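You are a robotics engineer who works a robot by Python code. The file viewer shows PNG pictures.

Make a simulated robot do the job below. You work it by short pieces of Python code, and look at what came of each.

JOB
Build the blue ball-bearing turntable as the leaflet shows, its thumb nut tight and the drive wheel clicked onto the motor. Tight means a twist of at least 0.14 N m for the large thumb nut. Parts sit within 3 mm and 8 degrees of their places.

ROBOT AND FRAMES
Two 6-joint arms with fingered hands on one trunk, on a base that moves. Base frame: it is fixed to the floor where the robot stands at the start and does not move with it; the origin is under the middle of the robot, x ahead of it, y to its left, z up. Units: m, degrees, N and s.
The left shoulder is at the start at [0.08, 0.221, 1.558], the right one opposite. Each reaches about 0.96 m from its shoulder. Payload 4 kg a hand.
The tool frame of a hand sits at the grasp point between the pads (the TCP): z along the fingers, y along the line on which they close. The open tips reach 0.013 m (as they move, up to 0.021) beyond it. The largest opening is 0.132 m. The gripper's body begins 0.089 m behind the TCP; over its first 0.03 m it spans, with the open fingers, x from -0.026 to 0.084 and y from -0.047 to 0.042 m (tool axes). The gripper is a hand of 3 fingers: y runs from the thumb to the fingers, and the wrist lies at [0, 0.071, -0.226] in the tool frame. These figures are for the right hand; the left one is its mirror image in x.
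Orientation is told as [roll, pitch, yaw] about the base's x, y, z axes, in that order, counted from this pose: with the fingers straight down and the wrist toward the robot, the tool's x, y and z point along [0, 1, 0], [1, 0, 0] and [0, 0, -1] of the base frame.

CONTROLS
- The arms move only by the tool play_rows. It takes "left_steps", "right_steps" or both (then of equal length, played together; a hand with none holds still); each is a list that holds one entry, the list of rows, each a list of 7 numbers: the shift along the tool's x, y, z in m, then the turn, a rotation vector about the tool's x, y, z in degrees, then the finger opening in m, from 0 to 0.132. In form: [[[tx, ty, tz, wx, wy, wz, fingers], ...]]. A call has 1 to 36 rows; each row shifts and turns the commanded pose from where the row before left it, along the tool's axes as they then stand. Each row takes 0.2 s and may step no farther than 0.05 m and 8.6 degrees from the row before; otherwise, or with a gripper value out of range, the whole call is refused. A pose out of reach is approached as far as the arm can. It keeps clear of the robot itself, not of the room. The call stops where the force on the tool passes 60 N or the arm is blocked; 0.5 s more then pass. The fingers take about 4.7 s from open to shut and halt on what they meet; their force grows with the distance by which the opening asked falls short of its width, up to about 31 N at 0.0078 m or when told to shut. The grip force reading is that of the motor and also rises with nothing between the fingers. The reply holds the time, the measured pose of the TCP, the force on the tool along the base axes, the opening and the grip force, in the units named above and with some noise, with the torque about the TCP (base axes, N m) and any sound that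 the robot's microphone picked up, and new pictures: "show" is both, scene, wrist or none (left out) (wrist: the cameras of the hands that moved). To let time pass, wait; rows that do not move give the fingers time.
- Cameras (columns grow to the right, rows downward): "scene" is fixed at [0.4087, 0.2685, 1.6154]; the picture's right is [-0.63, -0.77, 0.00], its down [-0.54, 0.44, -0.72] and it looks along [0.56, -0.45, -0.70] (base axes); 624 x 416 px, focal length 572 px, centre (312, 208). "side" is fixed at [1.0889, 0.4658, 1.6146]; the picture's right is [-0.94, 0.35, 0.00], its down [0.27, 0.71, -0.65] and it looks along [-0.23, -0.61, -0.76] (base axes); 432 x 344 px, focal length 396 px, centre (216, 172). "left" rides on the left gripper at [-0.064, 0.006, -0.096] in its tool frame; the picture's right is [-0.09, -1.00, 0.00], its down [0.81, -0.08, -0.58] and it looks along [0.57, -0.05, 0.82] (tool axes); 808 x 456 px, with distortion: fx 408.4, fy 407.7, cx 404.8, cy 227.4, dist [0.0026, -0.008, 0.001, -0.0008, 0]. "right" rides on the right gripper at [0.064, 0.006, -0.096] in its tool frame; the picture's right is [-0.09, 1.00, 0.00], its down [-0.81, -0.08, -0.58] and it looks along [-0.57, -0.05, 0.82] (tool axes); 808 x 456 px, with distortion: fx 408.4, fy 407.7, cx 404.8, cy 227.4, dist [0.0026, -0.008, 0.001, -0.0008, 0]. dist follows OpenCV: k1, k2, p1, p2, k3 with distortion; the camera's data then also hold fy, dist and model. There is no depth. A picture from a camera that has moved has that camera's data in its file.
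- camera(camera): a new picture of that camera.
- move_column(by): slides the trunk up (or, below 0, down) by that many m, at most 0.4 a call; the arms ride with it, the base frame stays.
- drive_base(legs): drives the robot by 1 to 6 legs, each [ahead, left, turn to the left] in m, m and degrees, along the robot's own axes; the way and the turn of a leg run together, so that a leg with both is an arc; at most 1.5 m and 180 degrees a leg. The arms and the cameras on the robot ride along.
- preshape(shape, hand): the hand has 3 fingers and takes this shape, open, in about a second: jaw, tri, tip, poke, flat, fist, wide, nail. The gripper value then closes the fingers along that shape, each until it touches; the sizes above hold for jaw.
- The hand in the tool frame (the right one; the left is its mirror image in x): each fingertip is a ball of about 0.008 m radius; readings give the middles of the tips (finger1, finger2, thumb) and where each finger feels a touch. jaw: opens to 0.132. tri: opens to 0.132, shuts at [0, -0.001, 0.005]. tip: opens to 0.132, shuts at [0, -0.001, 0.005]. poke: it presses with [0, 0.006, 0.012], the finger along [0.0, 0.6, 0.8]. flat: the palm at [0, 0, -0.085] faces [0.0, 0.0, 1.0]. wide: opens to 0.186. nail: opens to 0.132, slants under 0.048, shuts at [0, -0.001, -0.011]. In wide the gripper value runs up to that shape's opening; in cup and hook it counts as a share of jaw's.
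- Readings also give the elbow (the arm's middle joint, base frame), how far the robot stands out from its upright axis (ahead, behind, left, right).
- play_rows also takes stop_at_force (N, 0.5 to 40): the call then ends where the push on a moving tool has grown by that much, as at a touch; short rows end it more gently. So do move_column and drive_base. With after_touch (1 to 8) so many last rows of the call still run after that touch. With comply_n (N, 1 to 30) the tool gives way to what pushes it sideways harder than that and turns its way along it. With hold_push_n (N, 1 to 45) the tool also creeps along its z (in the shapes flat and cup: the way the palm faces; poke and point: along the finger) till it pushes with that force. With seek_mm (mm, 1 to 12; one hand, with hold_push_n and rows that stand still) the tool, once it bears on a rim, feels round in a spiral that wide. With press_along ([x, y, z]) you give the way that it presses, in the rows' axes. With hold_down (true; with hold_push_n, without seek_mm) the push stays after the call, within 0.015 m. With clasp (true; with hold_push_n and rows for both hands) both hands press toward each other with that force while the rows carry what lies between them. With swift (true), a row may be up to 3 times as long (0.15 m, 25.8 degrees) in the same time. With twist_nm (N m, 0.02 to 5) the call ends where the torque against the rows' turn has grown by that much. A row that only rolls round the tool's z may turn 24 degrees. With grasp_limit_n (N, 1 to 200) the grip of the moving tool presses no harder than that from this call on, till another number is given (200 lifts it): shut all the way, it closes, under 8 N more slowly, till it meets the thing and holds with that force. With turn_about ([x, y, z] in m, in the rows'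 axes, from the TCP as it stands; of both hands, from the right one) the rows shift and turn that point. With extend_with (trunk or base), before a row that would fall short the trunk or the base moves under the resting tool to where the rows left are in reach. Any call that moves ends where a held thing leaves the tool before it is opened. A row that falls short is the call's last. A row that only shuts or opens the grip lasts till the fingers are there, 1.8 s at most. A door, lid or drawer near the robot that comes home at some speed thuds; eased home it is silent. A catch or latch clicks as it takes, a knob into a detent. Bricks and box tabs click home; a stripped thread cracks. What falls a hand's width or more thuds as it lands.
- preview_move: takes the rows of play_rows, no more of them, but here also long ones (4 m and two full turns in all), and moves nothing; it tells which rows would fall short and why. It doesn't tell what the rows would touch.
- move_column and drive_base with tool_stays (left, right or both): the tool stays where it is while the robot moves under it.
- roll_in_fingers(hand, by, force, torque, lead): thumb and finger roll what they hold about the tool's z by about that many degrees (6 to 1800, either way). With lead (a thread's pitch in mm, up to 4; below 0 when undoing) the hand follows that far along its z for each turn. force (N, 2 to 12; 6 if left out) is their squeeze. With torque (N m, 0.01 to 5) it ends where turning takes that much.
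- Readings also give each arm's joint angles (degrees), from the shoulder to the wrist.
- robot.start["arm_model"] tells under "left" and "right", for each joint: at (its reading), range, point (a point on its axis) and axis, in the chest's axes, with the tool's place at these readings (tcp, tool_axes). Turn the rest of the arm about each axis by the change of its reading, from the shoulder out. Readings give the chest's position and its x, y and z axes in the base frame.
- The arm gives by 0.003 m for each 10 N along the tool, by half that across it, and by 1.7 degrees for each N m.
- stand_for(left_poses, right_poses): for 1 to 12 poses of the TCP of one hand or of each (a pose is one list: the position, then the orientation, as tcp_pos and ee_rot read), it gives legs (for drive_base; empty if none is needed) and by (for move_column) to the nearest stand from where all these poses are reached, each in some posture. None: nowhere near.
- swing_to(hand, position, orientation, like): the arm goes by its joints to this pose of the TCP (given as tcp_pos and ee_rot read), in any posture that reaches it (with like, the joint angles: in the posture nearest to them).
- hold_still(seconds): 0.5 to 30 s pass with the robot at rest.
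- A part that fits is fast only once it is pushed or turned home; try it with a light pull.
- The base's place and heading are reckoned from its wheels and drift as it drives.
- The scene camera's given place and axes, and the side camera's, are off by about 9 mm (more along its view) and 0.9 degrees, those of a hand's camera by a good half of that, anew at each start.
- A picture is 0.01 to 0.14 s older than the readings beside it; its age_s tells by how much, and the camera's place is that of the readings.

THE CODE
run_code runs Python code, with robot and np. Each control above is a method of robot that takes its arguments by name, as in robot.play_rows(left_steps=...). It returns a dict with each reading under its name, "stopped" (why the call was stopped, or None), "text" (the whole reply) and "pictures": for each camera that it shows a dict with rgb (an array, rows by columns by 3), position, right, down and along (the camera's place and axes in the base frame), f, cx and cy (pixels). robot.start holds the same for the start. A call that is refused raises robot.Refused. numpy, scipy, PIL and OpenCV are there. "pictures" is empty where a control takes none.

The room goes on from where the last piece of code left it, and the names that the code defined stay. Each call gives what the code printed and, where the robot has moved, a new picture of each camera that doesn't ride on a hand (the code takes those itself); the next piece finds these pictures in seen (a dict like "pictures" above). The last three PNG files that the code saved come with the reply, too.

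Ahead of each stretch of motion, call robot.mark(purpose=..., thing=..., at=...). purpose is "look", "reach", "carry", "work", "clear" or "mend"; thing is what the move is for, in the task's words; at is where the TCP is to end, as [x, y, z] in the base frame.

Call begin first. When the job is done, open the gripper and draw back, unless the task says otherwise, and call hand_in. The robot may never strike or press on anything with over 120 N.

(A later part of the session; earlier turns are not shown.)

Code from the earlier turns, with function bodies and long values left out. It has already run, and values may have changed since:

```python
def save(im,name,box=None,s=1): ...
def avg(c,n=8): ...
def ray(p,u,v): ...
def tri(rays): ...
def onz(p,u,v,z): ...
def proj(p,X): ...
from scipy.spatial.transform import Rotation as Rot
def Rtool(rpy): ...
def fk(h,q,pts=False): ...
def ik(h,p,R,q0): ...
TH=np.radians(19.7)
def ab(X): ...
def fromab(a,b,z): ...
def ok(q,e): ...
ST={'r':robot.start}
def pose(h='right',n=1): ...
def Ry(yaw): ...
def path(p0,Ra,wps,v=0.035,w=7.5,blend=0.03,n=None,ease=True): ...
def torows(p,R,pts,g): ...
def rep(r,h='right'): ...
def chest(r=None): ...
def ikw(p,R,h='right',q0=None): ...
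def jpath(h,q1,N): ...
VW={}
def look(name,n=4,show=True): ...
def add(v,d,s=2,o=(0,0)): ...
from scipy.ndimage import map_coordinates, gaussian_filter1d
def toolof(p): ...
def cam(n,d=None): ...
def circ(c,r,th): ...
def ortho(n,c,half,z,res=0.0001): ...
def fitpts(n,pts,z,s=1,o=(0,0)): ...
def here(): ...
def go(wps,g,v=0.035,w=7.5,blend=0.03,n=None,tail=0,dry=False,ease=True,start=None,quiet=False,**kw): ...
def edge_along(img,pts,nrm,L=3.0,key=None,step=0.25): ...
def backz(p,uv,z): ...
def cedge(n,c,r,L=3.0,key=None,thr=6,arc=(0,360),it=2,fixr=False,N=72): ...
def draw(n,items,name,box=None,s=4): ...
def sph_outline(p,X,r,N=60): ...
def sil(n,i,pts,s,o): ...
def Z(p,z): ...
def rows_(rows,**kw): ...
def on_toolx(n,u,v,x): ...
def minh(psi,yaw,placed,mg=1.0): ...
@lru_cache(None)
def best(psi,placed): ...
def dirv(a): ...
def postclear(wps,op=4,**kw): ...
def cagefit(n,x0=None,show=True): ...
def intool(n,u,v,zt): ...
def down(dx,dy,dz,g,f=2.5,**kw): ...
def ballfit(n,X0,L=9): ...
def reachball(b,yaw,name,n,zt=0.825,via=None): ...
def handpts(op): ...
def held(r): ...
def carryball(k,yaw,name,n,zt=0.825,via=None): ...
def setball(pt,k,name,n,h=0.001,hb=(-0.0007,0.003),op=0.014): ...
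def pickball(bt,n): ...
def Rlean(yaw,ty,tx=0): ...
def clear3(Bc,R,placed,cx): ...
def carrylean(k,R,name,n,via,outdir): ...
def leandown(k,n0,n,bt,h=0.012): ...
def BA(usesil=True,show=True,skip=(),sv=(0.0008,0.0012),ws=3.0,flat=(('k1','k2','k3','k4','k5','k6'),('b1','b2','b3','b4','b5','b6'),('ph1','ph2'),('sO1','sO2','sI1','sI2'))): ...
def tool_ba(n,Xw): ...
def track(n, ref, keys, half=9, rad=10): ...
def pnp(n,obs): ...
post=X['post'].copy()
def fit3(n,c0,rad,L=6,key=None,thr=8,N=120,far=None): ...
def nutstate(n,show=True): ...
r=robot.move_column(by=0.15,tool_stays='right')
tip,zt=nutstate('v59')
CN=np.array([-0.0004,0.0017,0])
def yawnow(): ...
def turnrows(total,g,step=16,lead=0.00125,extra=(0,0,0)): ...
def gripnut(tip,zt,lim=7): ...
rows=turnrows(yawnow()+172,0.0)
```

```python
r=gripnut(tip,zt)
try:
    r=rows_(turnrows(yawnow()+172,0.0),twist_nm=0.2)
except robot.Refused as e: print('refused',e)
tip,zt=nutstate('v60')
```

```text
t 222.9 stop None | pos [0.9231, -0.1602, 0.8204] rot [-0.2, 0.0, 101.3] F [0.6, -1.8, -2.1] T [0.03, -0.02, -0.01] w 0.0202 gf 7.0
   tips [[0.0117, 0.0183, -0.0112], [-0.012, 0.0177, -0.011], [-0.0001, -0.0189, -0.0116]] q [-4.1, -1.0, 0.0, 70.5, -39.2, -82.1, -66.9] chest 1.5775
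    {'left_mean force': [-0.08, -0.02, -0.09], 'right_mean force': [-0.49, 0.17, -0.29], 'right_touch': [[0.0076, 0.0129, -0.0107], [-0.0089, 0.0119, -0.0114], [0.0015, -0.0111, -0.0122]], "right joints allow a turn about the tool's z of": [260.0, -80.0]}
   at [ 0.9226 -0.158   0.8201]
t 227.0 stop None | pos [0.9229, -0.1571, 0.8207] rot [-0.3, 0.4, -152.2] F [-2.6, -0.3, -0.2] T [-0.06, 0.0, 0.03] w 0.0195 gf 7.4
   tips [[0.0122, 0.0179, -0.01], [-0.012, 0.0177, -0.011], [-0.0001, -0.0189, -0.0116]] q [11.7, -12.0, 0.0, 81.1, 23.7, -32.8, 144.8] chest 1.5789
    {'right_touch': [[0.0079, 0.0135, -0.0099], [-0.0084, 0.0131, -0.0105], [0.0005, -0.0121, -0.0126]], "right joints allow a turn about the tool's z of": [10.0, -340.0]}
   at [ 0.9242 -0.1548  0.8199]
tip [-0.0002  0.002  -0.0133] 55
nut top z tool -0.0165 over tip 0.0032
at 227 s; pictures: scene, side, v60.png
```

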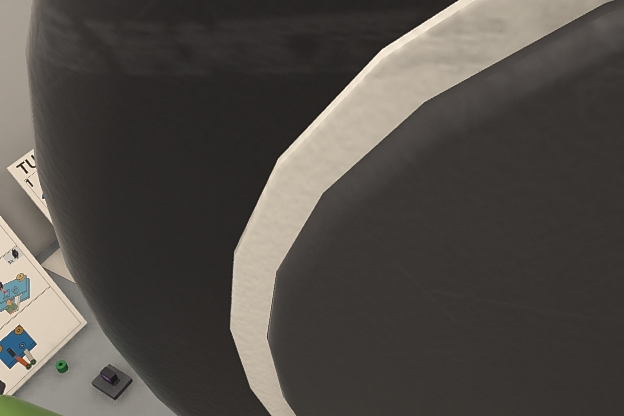

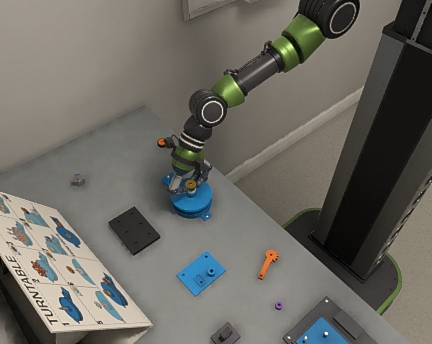

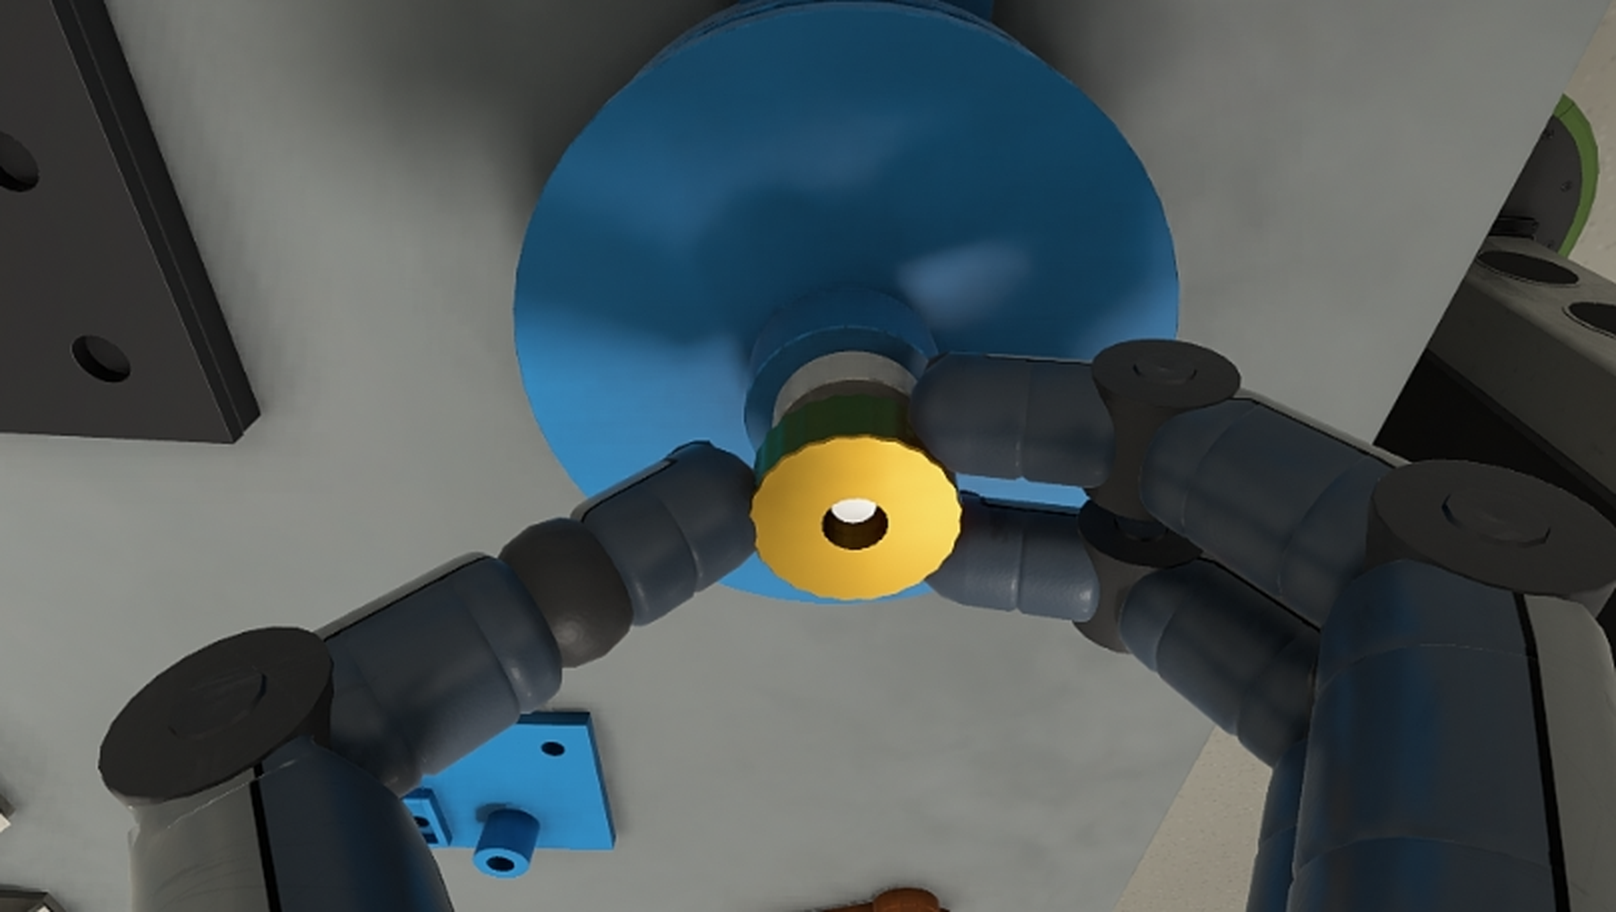

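```python
def gap(n):
    # gap between spacer top and nut bottom along the near side
    v=VW[n];t,R=toolof(v);a,k=fit3(n,Z(post,0.797),0.055,key=(1,0,-1),far=0.0);tip=a+R.T@[0,0,0.036]
    best_=[]
    for zt in np.arange(-0.021,-0.011,0.001):
        pass
    c,r_,e=cedge(n,t+R@np.array([tip[0],tip[1],-0.016]),0.014,L=7,key=(-1,0,0.3),N=120)
    o=cam(n)['position'];ct=R.T@(c-t);ot=R.T@(o-t);q=ot+(ct-ot)*(tip[0]-ot[0])/(ct[0]-ot[0]);return round(tip[2]-q[2],4)
def stroke(n,tw=0.2,step=18):
    r=rows_([[0,0,0,0,0,0,0.032]]+turnrows(yawnow()-162,0.032,step=23,lead=0))
    tip,zt=nutstate(n+'a',show=False);assert np.linalg.norm(tip[:2]-CN[:2])<0.004 and abs(zt+0.016)<0.004
    r=gripnut(tip,zt)
    r=rows_(turnrows(yawnow()+174,0.0,step=step),twist_nm=tw)
    nutstate(n);print('top over tip',gap(n+'a'),gap(n));return r
print([gap(n) for n in ['v56','v57','v58','v59','v60']])
r=stroke('v61')
```

```text
[np.float64(0.0098), np.float64(0.0057), np.float64(0.0037), np.float64(0.0035), np.float64(0.0037)]
t 232.5 stop None | pos [0.924, -0.1582, 0.8206] rot [0.0, 0.2, -178.6] F [0.4, 0.4, 1.0] T [0.01, 0.0, 0.01] w 0.0325 gf 0.1
   tips [[0.0117, 0.0238, -0.0116], [-0.0119, 0.024, -0.0113], [0.0001, -0.0252, -0.0122]] q [4.7, -12.3, 0.0, 81.4, -17.7, -30.9, -153.9] chest 1.5788
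    {"right joints allow a turn about the tool's z of": [340.0, 0.0]}
   at [ 0.9248 -0.1564  0.8203]
tip [-0.0004  0.0019 -0.0132] 63
nut top z tool -0.016 over tip 0.0028
t 234.0 stop None | pos [0.9238, -0.1581, 0.8202] rot [0.0, 0.2, -178.6] F [0.8, 0.8, 0.2] T [0.0, 0.03, 0.02] w 0.0201 gf 6.7
   tips [[0.012, 0.018, -0.011], [-0.0121, 0.0177, -0.011], [-0.0004, -0.0177, -0.0124]] q [4.7, -12.3, 0.0, 81.4, -17.7, -30.9, -153.9] chest 1.5788
    {'left_mean force': [0.05, -0.19, 0.14], 'right_mean force': [-0.3, 0.27, 0.4], 'right_touch': [[0.0076, 0.0134, -0.0108], [-0.0092, 0.0125, -0.0112], [0.0001, -0.0128, -0.012]], "right joints allow a turn about the tool's z of": [340.0, 0.0]}
   at [ 0.9245 -0.1563  0.8199]
t 238.9 stop None | pos [0.9238, -0.1572, 0.8181] rot [0.1, 0.0, -154.0] F [-1.2, 1.4, 1.5] T [-0.01, -0.02, 0.0] w 0.02 gf 7.2
   tips [[0.012, 0.018, -0.011], [-0.0121, 0.0177, -0.011], [-0.0004, -0.0177, -0.0124]] q [11.1, -11.9, 0.0, 80.7, 21.1, -31.7, 148.6] chest 1.5771
    {'right_touch': [[0.0085, 0.013, -0.0109], [-0.0089, 0.0132, -0.0109], [-0.0003, -0.0114, -0.0116]], "right joints allow a turn about the tool's z of": [0.0, -340.0]}
   at [ 0.9257 -0.1544  0.8189]
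tip [-0.0003  0.0021 -0.0153] 60
nut top z tool -0.0173 over tip 0.002
top over tip 0.0031 0.0024
at 239 s; pictures: scene, side, v61.png
```

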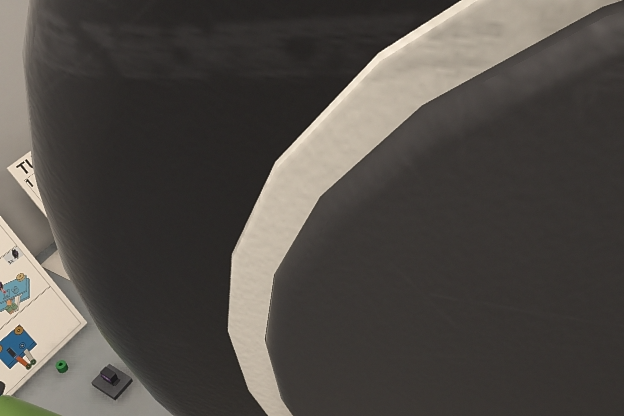

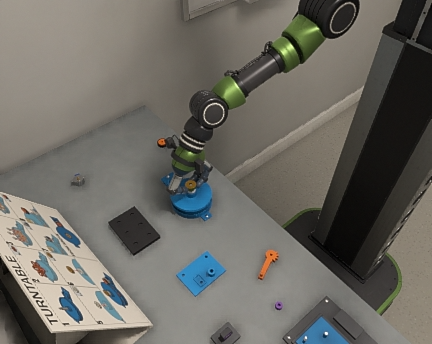

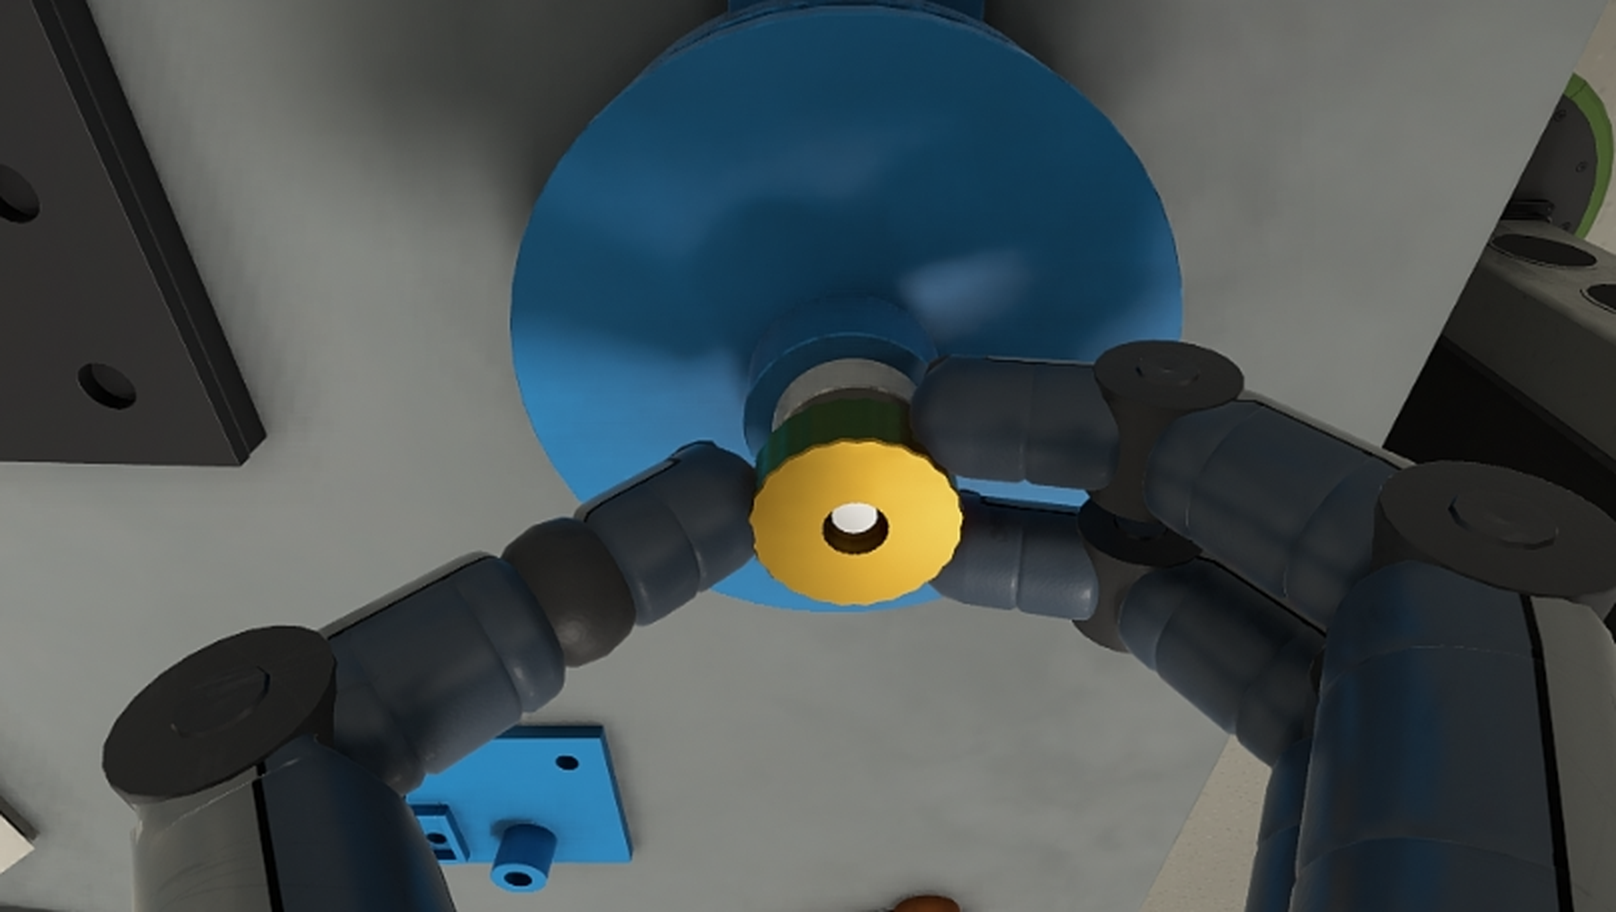

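```python
for i,n in enumerate(['v62','v63','v64']):
    r=stroke(n,tw=0.16,step=18 if i<2 else 14)
    if r['stopped'] or abs(r['right_ft_torque'][2])>0.08: break
```

```text
t 243.9 stop None | pos [0.9244, -0.1578, 0.8173] rot [-0.2, 0.3, -178.0] F [0.1, 0.6, -0.9] T [0.02, 0.01, 0.02] w 0.0321 gf 0.0
   tips [[0.0126, 0.0236, -0.0107], [-0.012, 0.0236, -0.0096], [0.0002, -0.0245, -0.0128]] q [5.0, -12.3, 0.0, 81.1, -16.7, -30.2, -155.3] chest 1.5771
    {"right joints allow a turn about the tool's z of": [340.0, 0.0]}
   at [ 0.9245 -0.156   0.8182]
tip [-0.0007  0.0012 -0.0151] 65
nut top z tool -0.0168 over tip 0.0017
t 245.9 stop None | pos [0.924, -0.1569, 0.8176] rot [-0.2, 0.2, -178.1] F [-1.8, -0.3, -0.2] T [0.04, 0.0, 0.03] w 0.0205 gf 7.3
   tips [[0.0118, 0.0183, -0.0111], [-0.0118, 0.0177, -0.0111], [-0.0001, -0.0182, -0.0125]] q [4.9, -12.2, 0.0, 81.0, -16.7, -30.3, -155.1] chest 1.577
    {'left_mean force': [0.05, -0.1, 0.14], 'right_mean force': [-1.15, -0.15, 0.12], 'right_touch': [[0.0089, 0.0135, -0.0111], [-0.0074, 0.0132, -0.0109], [0.0001, -0.0123, -0.0121]], "right joints allow a turn about the tool's z of": [340.0, 0.0]}
   at [ 0.9233 -0.1567  0.8186]
t 251.2 stop None | pos [0.9234, -0.1563, 0.8169] rot [-0.4, 0.4, -154.4] F [-2.7, -2.6, 0.2] T [0.06, -0.03, 0.09] w 0.0204 gf 6.8
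   tips [[0.0119, 0.0191, -0.0103], [-0.0118, 0.0177, -0.0111], [-0.0001, -0.0182, -0.0125]] q [11.1, -11.9, 0.0, 80.5, 21.4, -31.3, 148.9] chest 1.577
    {'right_touch': [[0.009, 0.0133, -0.0106], [-0.0097, 0.0132, -0.0112], [0.0002, -0.0107, -0.0127]], "right joints allow a turn about the tool's z of": [0.0, -340.0]}
   at [ 0.9247 -0.1541  0.8187]
tip [ 0.0006  0.0025 -0.0158] 59
nut top z tool -0.017 over tip 0.0012
top over tip 0.0021 0.0017
at 251 s; pictures: scene, side, v62.png
```

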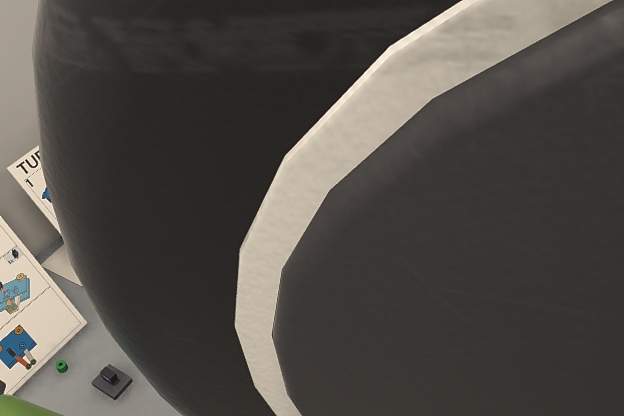

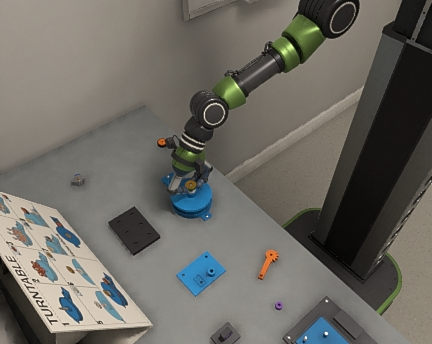

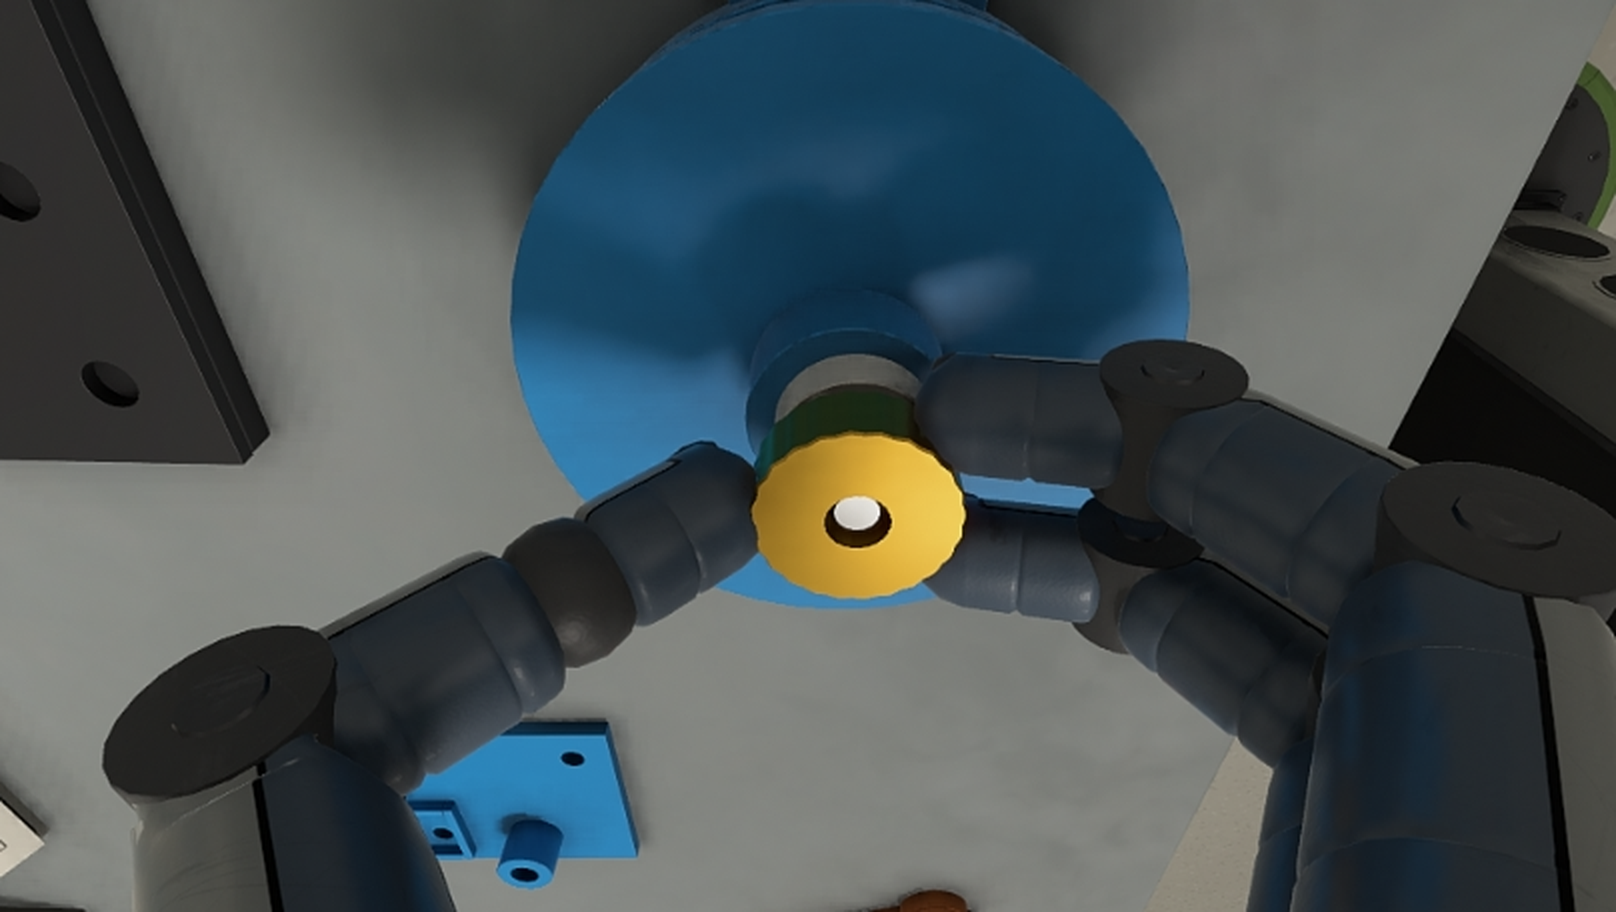

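```python
def gap2(n):
    v=VW[n];p=cam(n);t,R=toolof(v);a,k=fit3(n,Z(post,0.797),0.055,key=(1,0,-1),far=0.0);tip=a+R.T@[0,0,0.036]
    zs=np.arange(-0.012,0.012,0.0001);uv=proj(p,np.array([t+R@[tip[0]+0.014,tip[1],tip[2]+0.0138+z] for z in zs]))-0.5
    pr_=np.stack([np.mean([map_coordinates(p['rgb'][...,c],[uv[:,1],uv[:,0]+k],order=1) for k in range(-4,5)],0) for c in range(3)],1)
    gr=(pr_[:,1]-0.5*(pr_[:,0]+pr_[:,2]))/(pr_.sum(1)+10);i=np.where(gr>0.08)[0].max();return round(-zs[i],4)
print([(n,float(gap2(n))) for n in ['v57','v58','v59','v60','v61a','v61','v62a','v62']])
save(np.hstack([VW[n]['rgb'][160:310,370:490] for n in ['v60','v61','v62']]),'a.png',s=4.4)
```

```text
[('v57', 0.01), ('v58', 0.0077), ('v59', 0.0076), ('v60', 0.008), ('v61a', 0.0075), ('v61', 0.0068), ('v62a', 0.0065), ('v62', 0.0059)]
at 251 s; pictures: a.png
```

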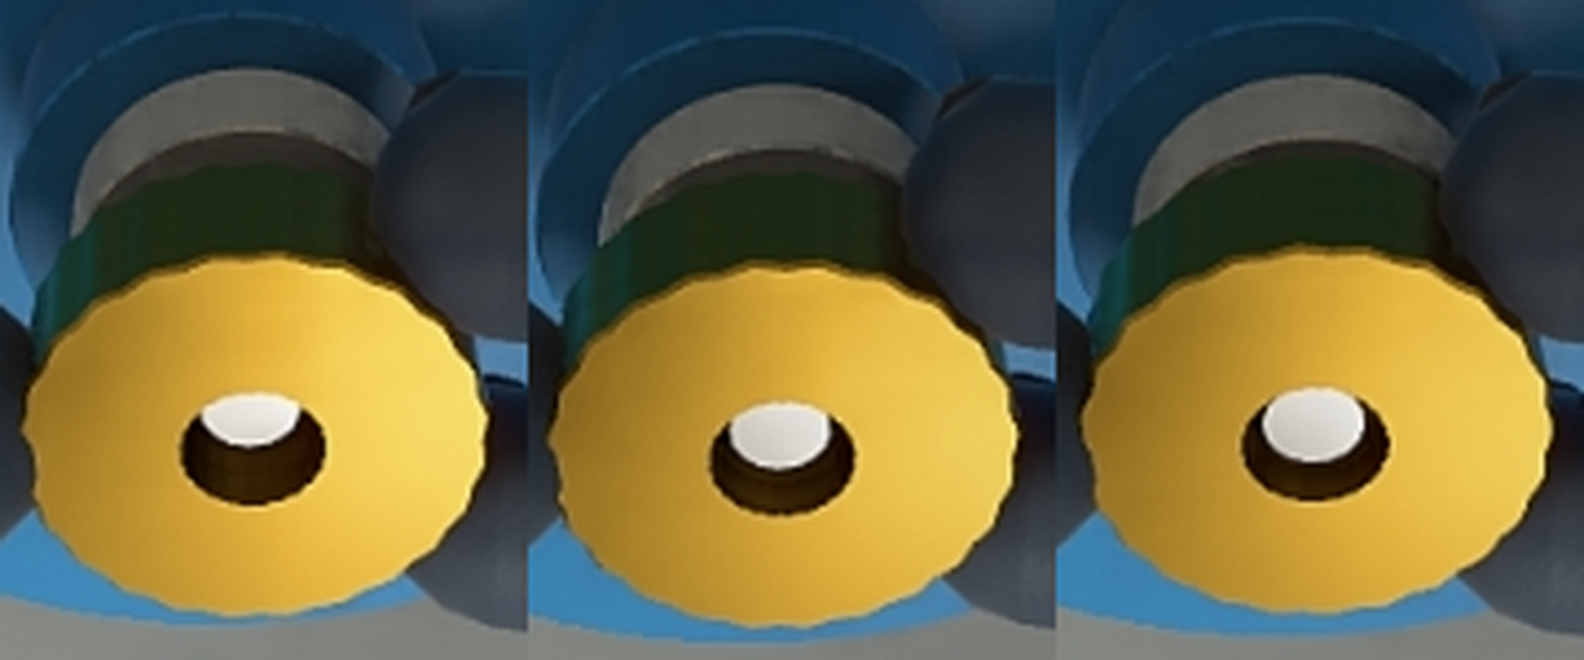

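```python
def gripnut(tip,zt,lim=7):
    d=np.r_[tip[:2]-CN[:2],zt+0.0165]
    rows=[[*(d*0.4),0,0,0,0.0]]*2 if np.linalg.norm(d)>0.0014 else []
    return rows_(rows+[[0,0,0,0,0,0,0.0]]*(2 if rows else 1),grasp_limit_n=lim)
for i,n in enumerate(['v63','v64','v65']):
    r=stroke(n,tw=0.16,step=18);print('gap',gap2(n))
    if r['stopped'] or abs(r['right_ft_torque'][2])>0.11: break
```

```text
t 256.7 stop None | pos [0.9256, -0.1573, 0.8164] rot [0.0, -0.1, -178.2] F [0.2, -0.2, 0.1] T [-0.01, 0.04, -0.03] w 0.0312 gf 0.1
   tips [[0.0116, 0.0237, -0.0106], [-0.0128, 0.0247, -0.0112], [-0.0002, -0.0251, -0.0112]] q [4.8, -12.0, 0.0, 80.6, -17.2, -30.4, -154.6] chest 1.5775
    {"right joints allow a turn about the tool's z of": [340.0, 0.0]}
   at [ 0.9245 -0.1557  0.8176]
tip [ 0.0001  0.0021 -0.0164] 66
nut top z tool -0.0176 over tip 0.0013
t 257.7 stop None | pos [0.9243, -0.1578, 0.8166] rot [0.0, -0.1, -178.2] F [-0.8, -0.9, -0.6] T [-0.03, 0.01, 0.0] w 0.0199 gf 7.0
   tips [[0.0115, 0.0195, -0.0106], [-0.0114, 0.0175, -0.0108], [0.0001, -0.0185, -0.0123]] q [4.8, -11.9, 0.0, 80.5, -17.2, -30.4, -154.6] chest 1.5775
    {'left_mean force': [0.08, 0.1, -0.1], 'right_mean force': [-0.19, -0.04, 0.4], 'right_touch': [[0.0091, 0.0133, -0.0113], [-0.0077, 0.0131, -0.0109], [-0.0016, -0.0112, -0.0123]], "right joints allow a turn about the tool's z of": [340.0, 0.0]}
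   at [ 0.9255 -0.1569  0.8156]
t 265.5 stop None | pos [0.9247, -0.1567, 0.8147] rot [-0.1, 0.3, -154.2] F [-0.5, -3.1, 0.4] T [0.02, 0.0, 0.07] w 0.0189 gf 7.6
   tips [[0.0117, 0.0177, -0.011], [-0.0114, 0.0175, -0.0108], [0.0001, -0.0185, -0.0123]] q [10.9, -11.7, 0.0, 79.8, 21.4, -30.7, 148.7] chest 1.5777
    {'right_touch': [[0.0085, 0.0131, -0.0113], [-0.0078, 0.0136, -0.011], [0.0006, -0.0116, -0.0124]], "right joints allow a turn about the tool's z of": [0.0, -340.0]}
   at [ 0.9242 -0.1539  0.8146]
tip [ 0.0002  0.0024 -0.0189] 61
nut top z tool -0.0201 over tip 0.0012
top over tip 0.0015 0.0013
gap 0.0058
t 270.3 stop None | pos [0.9252, -0.157, 0.8152] rot [0.0, 0.0, -178.1] F [-0.7, -0.5, -1.0] T [0.0, 0.0, -0.04] w 0.0323 gf 0.1
   tips [[0.0113, 0.024, -0.0114], [-0.0119, 0.0239, -0.0111], [0.0, -0.0252, -0.0115]] q [4.7, -11.7, 0.0, 80.0, -17.5, -30.2, -154.3] chest 1.5781
    {"right joints allow a turn about the tool's z of": [340.0, 0.0]}
   at [ 0.9246 -0.1543  0.815 ]
tip [ 0.0008  0.0026 -0.0183] 66
nut top z tool -0.0192 over tip 0.0009
t 271.7 stop None | pos [0.9227, -0.157, 0.8172] rot [-0.1, -0.2, -178.2] F [0.8, 0.3, -0.9] T [0.03, 0.01, -0.03] w 0.0216 gf 4.9
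   tips [[0.0121, 0.0191, -0.0116], [-0.0123, 0.0181, -0.011], [-0.0004, -0.0183, -0.0122]] q [4.7, -12.0, 0.0, 80.6, -17.3, -30.6, -154.4] chest 1.578
    {'left_mean force': [-0.08, 0.1, -0.11], 'right_mean force': [0.09, 0.07, 0.28], 'right_touch': [[0.009, 0.0128, -0.0113], [-0.0069, 0.0132, -0.0109], [-0.0011, -0.0114, -0.0122]], "right joints allow a turn about the tool's z of": [340.0, 0.0]}
   at [ 0.9244 -0.1558  0.8164]
t 279.0 stop None | pos [0.9243, -0.1574, 0.8146] rot [-0.1, 0.0, -154.0] F [-1.4, -0.9, -0.2] T [-0.01, -0.01, 0.08] w 0.0213 gf 7.0
   tips [[0.012, 0.0173, -0.0109], [-0.0129, 0.0179, -0.0122], [-0.0004, -0.0183, -0.0122]] q [11.0, -11.7, 0.0, 80.0, 21.3, -31.3, 148.4] chest 1.578
    {'right_touch': [[0.0095, 0.0132, -0.0108], [-0.0076, 0.0118, -0.0116], [0.0, -0.0122, -0.012]], "right joints allow a turn about the tool's z of": [0.0, -340.0]}
   at [ 0.9236 -0.154   0.8154]
tip [ 0.0004  0.0017 -0.0184] 60
nut top z tool -0.0198 over tip 0.0015
top over tip 0.0013 0.0015
gap 0.0059
t 283.9 stop None | pos [0.9235, -0.1569, 0.8155] rot [-0.2, 0.1, -178.5] F [0.2, -0.7, 0.5] T [-0.03, -0.01, 0.02] w 0.032 gf 0.1
   tips [[0.0121, 0.0238, -0.0093], [-0.012, 0.0231, -0.0112], [-0.0003, -0.0242, -0.0122]] q [4.8, -12.1, 0.0, 80.5, -17.5, -30.1, -153.9] chest 1.5781
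    {"right joints allow a turn about the tool's z of": [340.0, 0.0]}
   at [ 0.923  -0.1553  0.8161]
tip [ 0.0002  0.0006 -0.0173] 64
nut top z tool -0.0184 over tip 0.0011
t 285.7 stop None | pos [0.9243, -0.1576, 0.8167] rot [-0.2, 0.1, -178.5] F [-3.1, 1.3, 0.5] T [-0.03, -0.01, -0.03] w 0.0199 gf 7.1
   tips [[0.0117, 0.0185, -0.0113], [-0.0116, 0.0182, -0.0113], [0.0005, -0.0191, -0.0119]] q [4.8, -11.9, 0.0, 80.4, -17.5, -30.3, -154.0] chest 1.578
    {'left_mean force': [-0.22, -0.14, 0.0], 'right_mean force': [-2.27, 0.45, -0.13], 'right_touch': [[0.0092, 0.0128, -0.0112], [-0.0083, 0.0135, -0.0101], [-0.0007, -0.0118, -0.0123]], "right joints allow a turn about the tool's z of": [340.0, 0.0]}
   at [ 0.9251 -0.1549  0.817 ]
t 291.9 stop None | pos [0.9242, -0.1561, 0.815] rot [-0.2, 0.3, -154.6] F [-0.3, -2.5, -0.4] T [0.02, -0.01, 0.07] w 0.0197 gf 6.9
   tips [[0.0121, 0.0181, -0.0103], [-0.0111, 0.0197, -0.0106], [-0.0001, -0.0177, -0.0112]] q [11.2, -11.7, 0.0, 79.9, 21.5, -30.9, 148.5] chest 1.578
    {'right_touch': [[0.0091, 0.0126, -0.0101], [-0.0082, 0.0137, -0.0107], [0.0004, -0.0109, -0.012]], "right joints allow a turn about the tool's z of": [0.0, -340.0]}
   at [ 0.9249 -0.1556  0.8143]
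tip [-0.001   0.0024 -0.0184] 54
nut top z tool -0.0197 over tip 0.0013
top over tip 0.0014 0.0016
gap 0.0059
at 292 s; pictures: scene, side, v63.png, v64.png, v65.png
```

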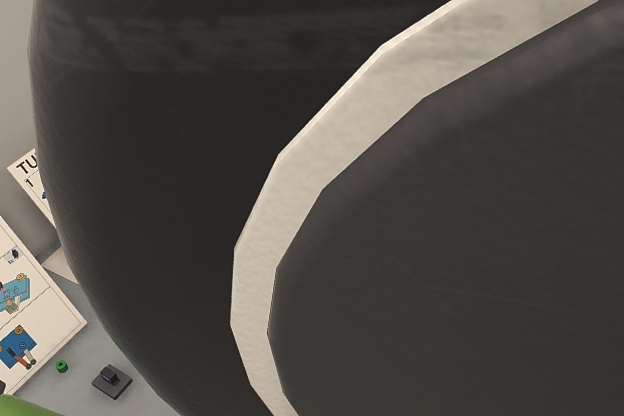

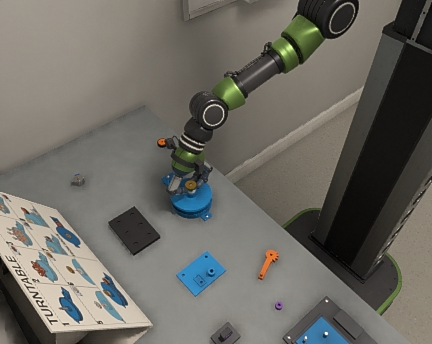

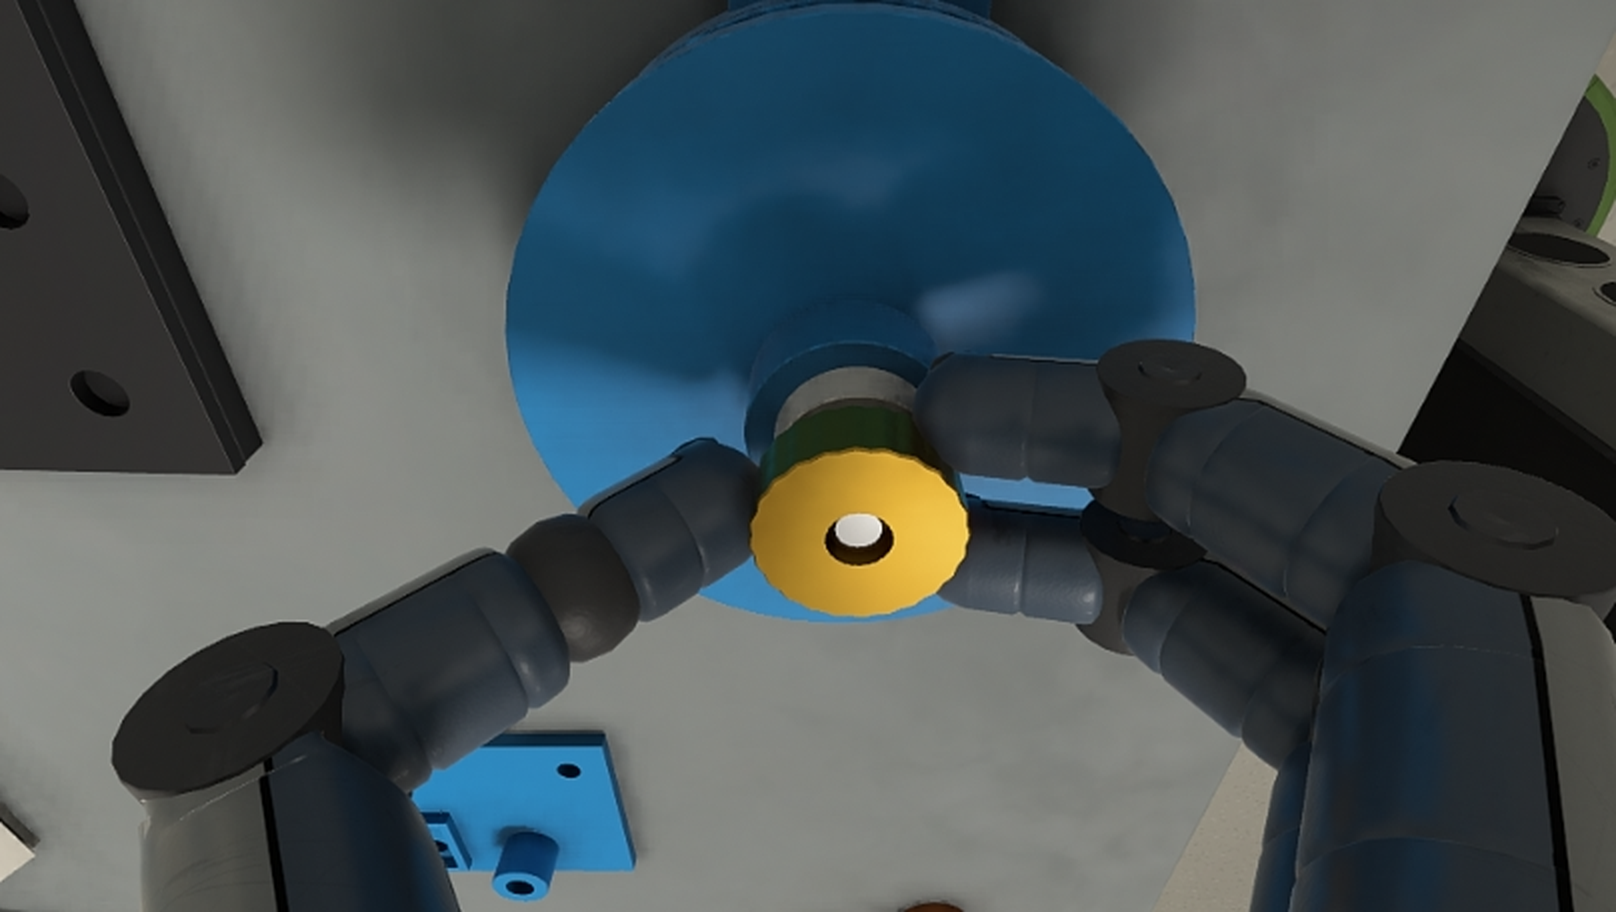

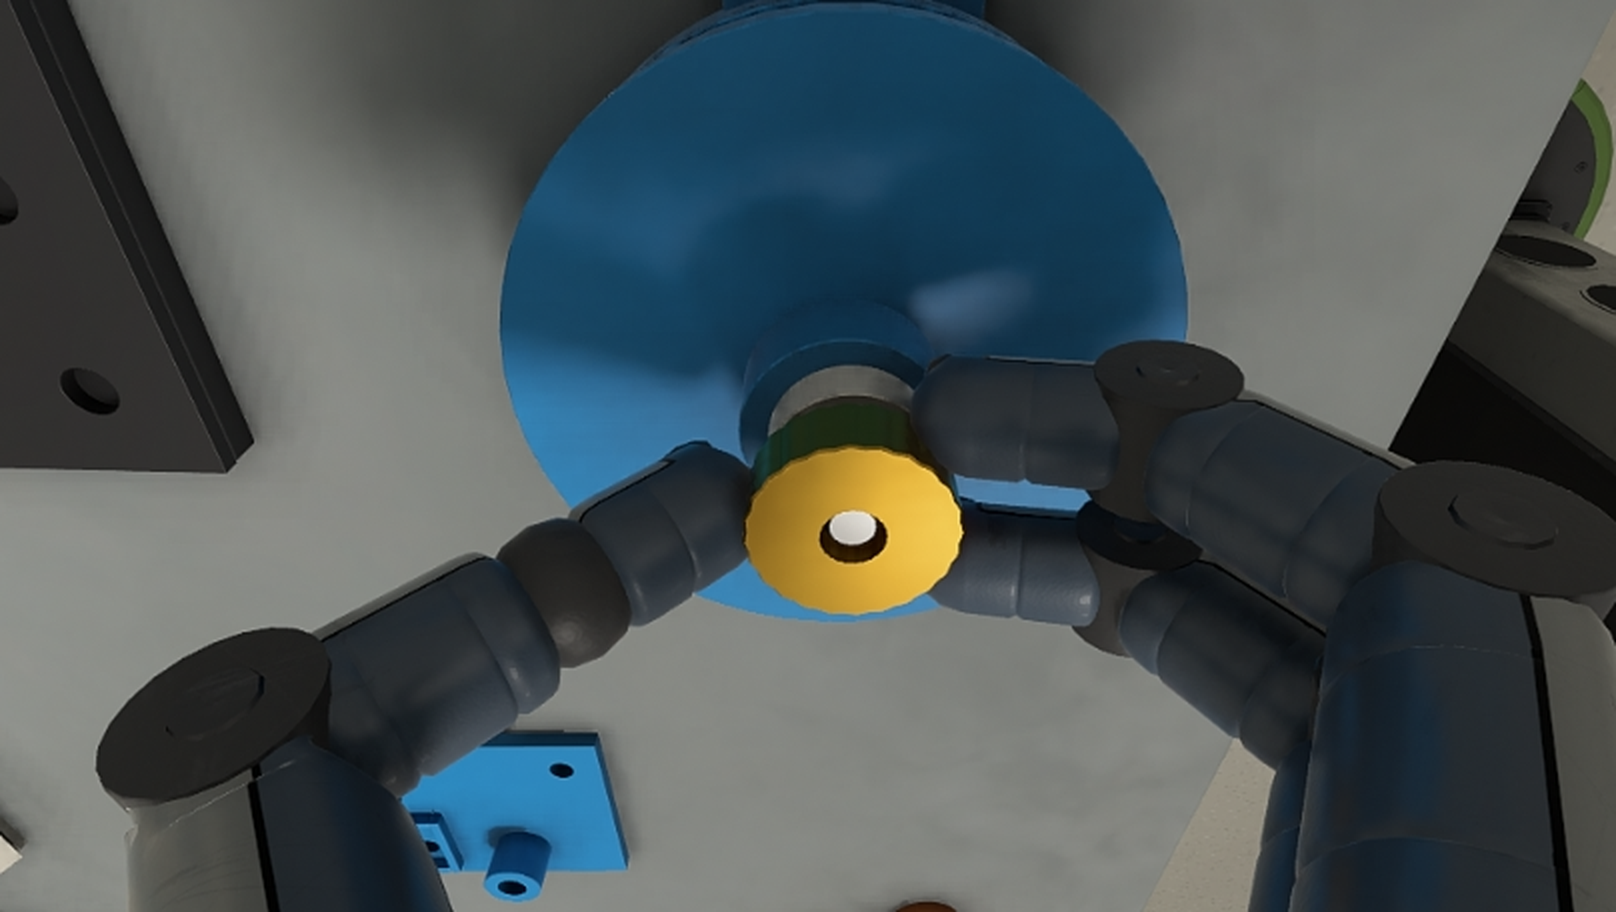

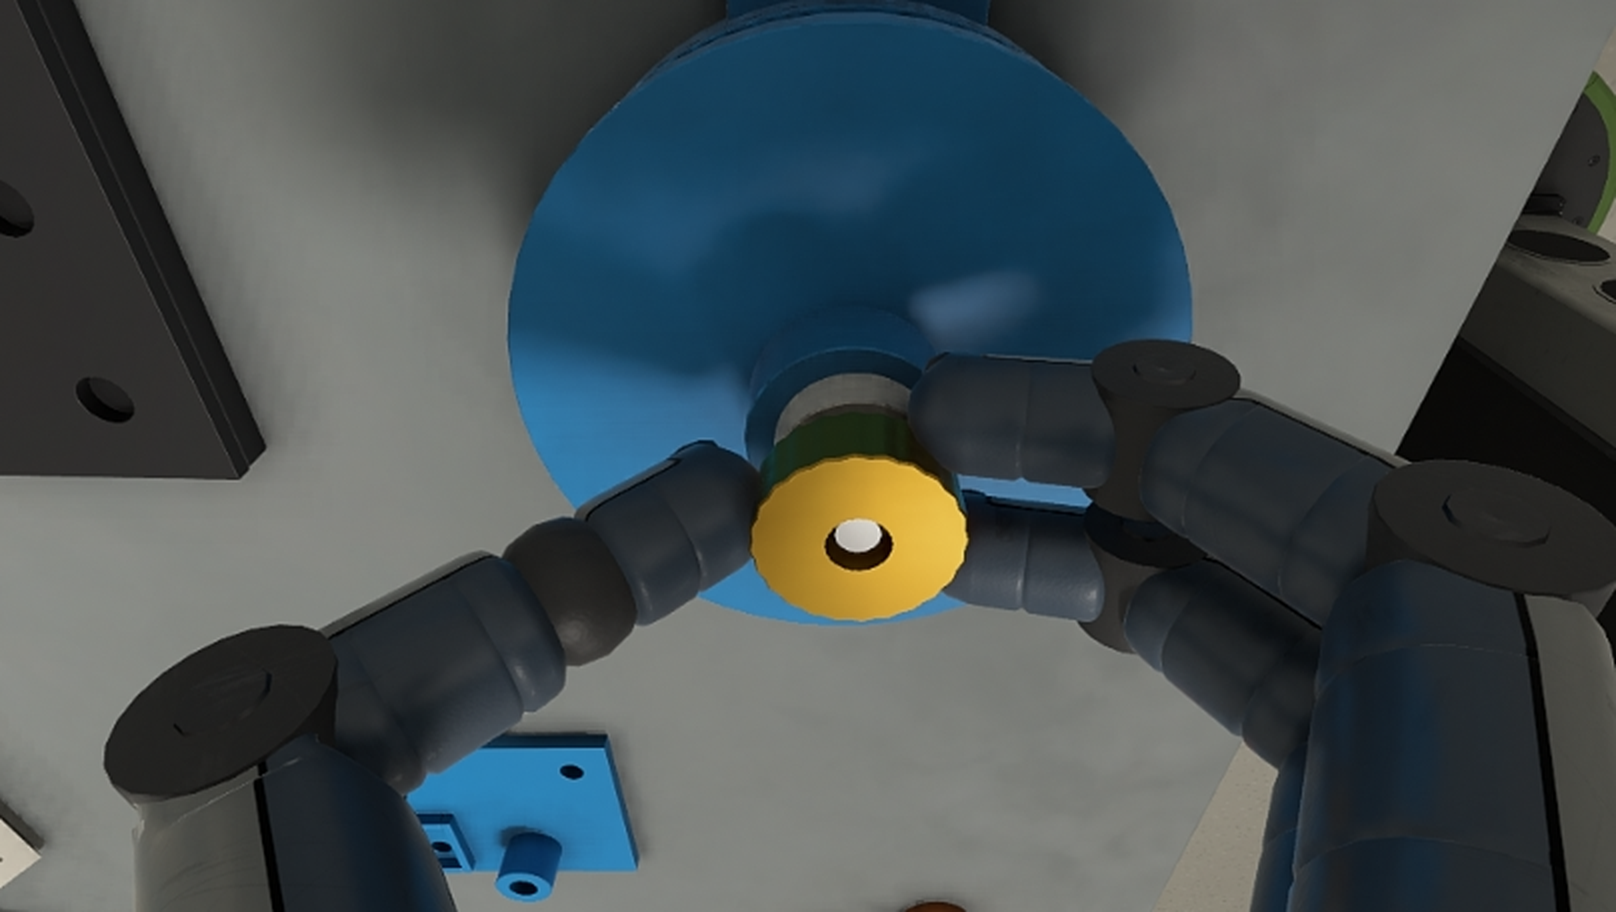

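```python
rows=turnrows(yawnow()-150,0.032,step=23,lead=0.003)
r=rows_([[0,0,0,0,0,0,0.032]]+rows)
tip,zt=nutstate('v66a',show=False);assert np.linalg.norm(tip[:2]-CN[:2])<0.004 and abs(zt+0.0165)<0.003
r=gripnut(tip,zt,lim=26)
nutstate('v66')
```

```text
t 297.0 stop None | pos [0.9255, -0.1587, 0.8183] rot [-0.4, 0.4, 170.0] F [-0.8, -0.4, -0.3] T [0.01, -0.02, 0.03] w 0.032 gf 0.0
   tips [[0.0121, 0.0239, -0.0107], [-0.0115, 0.0238, -0.0115], [-0.001, -0.0248, -0.0116]] q [2.1, -11.4, 0.0, 80.2, -30.9, -35.8, -132.0] chest 1.5781
    {"right joints allow a turn about the tool's z of": [330.0, -20.0]}
   at [ 0.9263 -0.1553  0.8175]
tip [-0.0002  0.003  -0.0153] 64
nut top z tool -0.0163 over tip 0.001
t 298.8 stop None | pos [0.9254, -0.1571, 0.8169] rot [-0.3, 0.2, 170.1] F [-0.7, 1.6, 0.4] T [0.0, 0.05, 0.0] w 0.0198 gf 18.0
   tips [[0.0127, 0.0176, -0.0117], [-0.0113, 0.0186, -0.0117], [0.0003, -0.0168, -0.0131]] q [2.1, -11.4, 0.0, 80.0, -30.9, -35.7, -132.0] chest 1.578
    {'left_mean force': [0.01, 0.07, -0.07], 'right_mean force': [0.12, 0.04, 0.18], 'right_touch': [[0.0078, 0.0137, -0.0116], [-0.0082, 0.0133, -0.0121], [0.0, -0.0112, -0.0125]], "right joints allow a turn about the tool's z of": [330.0, -20.0]}
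   at [ 0.9244 -0.1567  0.8156]
tip [-0.0003  0.0021 -0.0166] 59
nut top z tool -0.0176 over tip 0.0009
at 299 s; pictures: scene, side, v66.png
```

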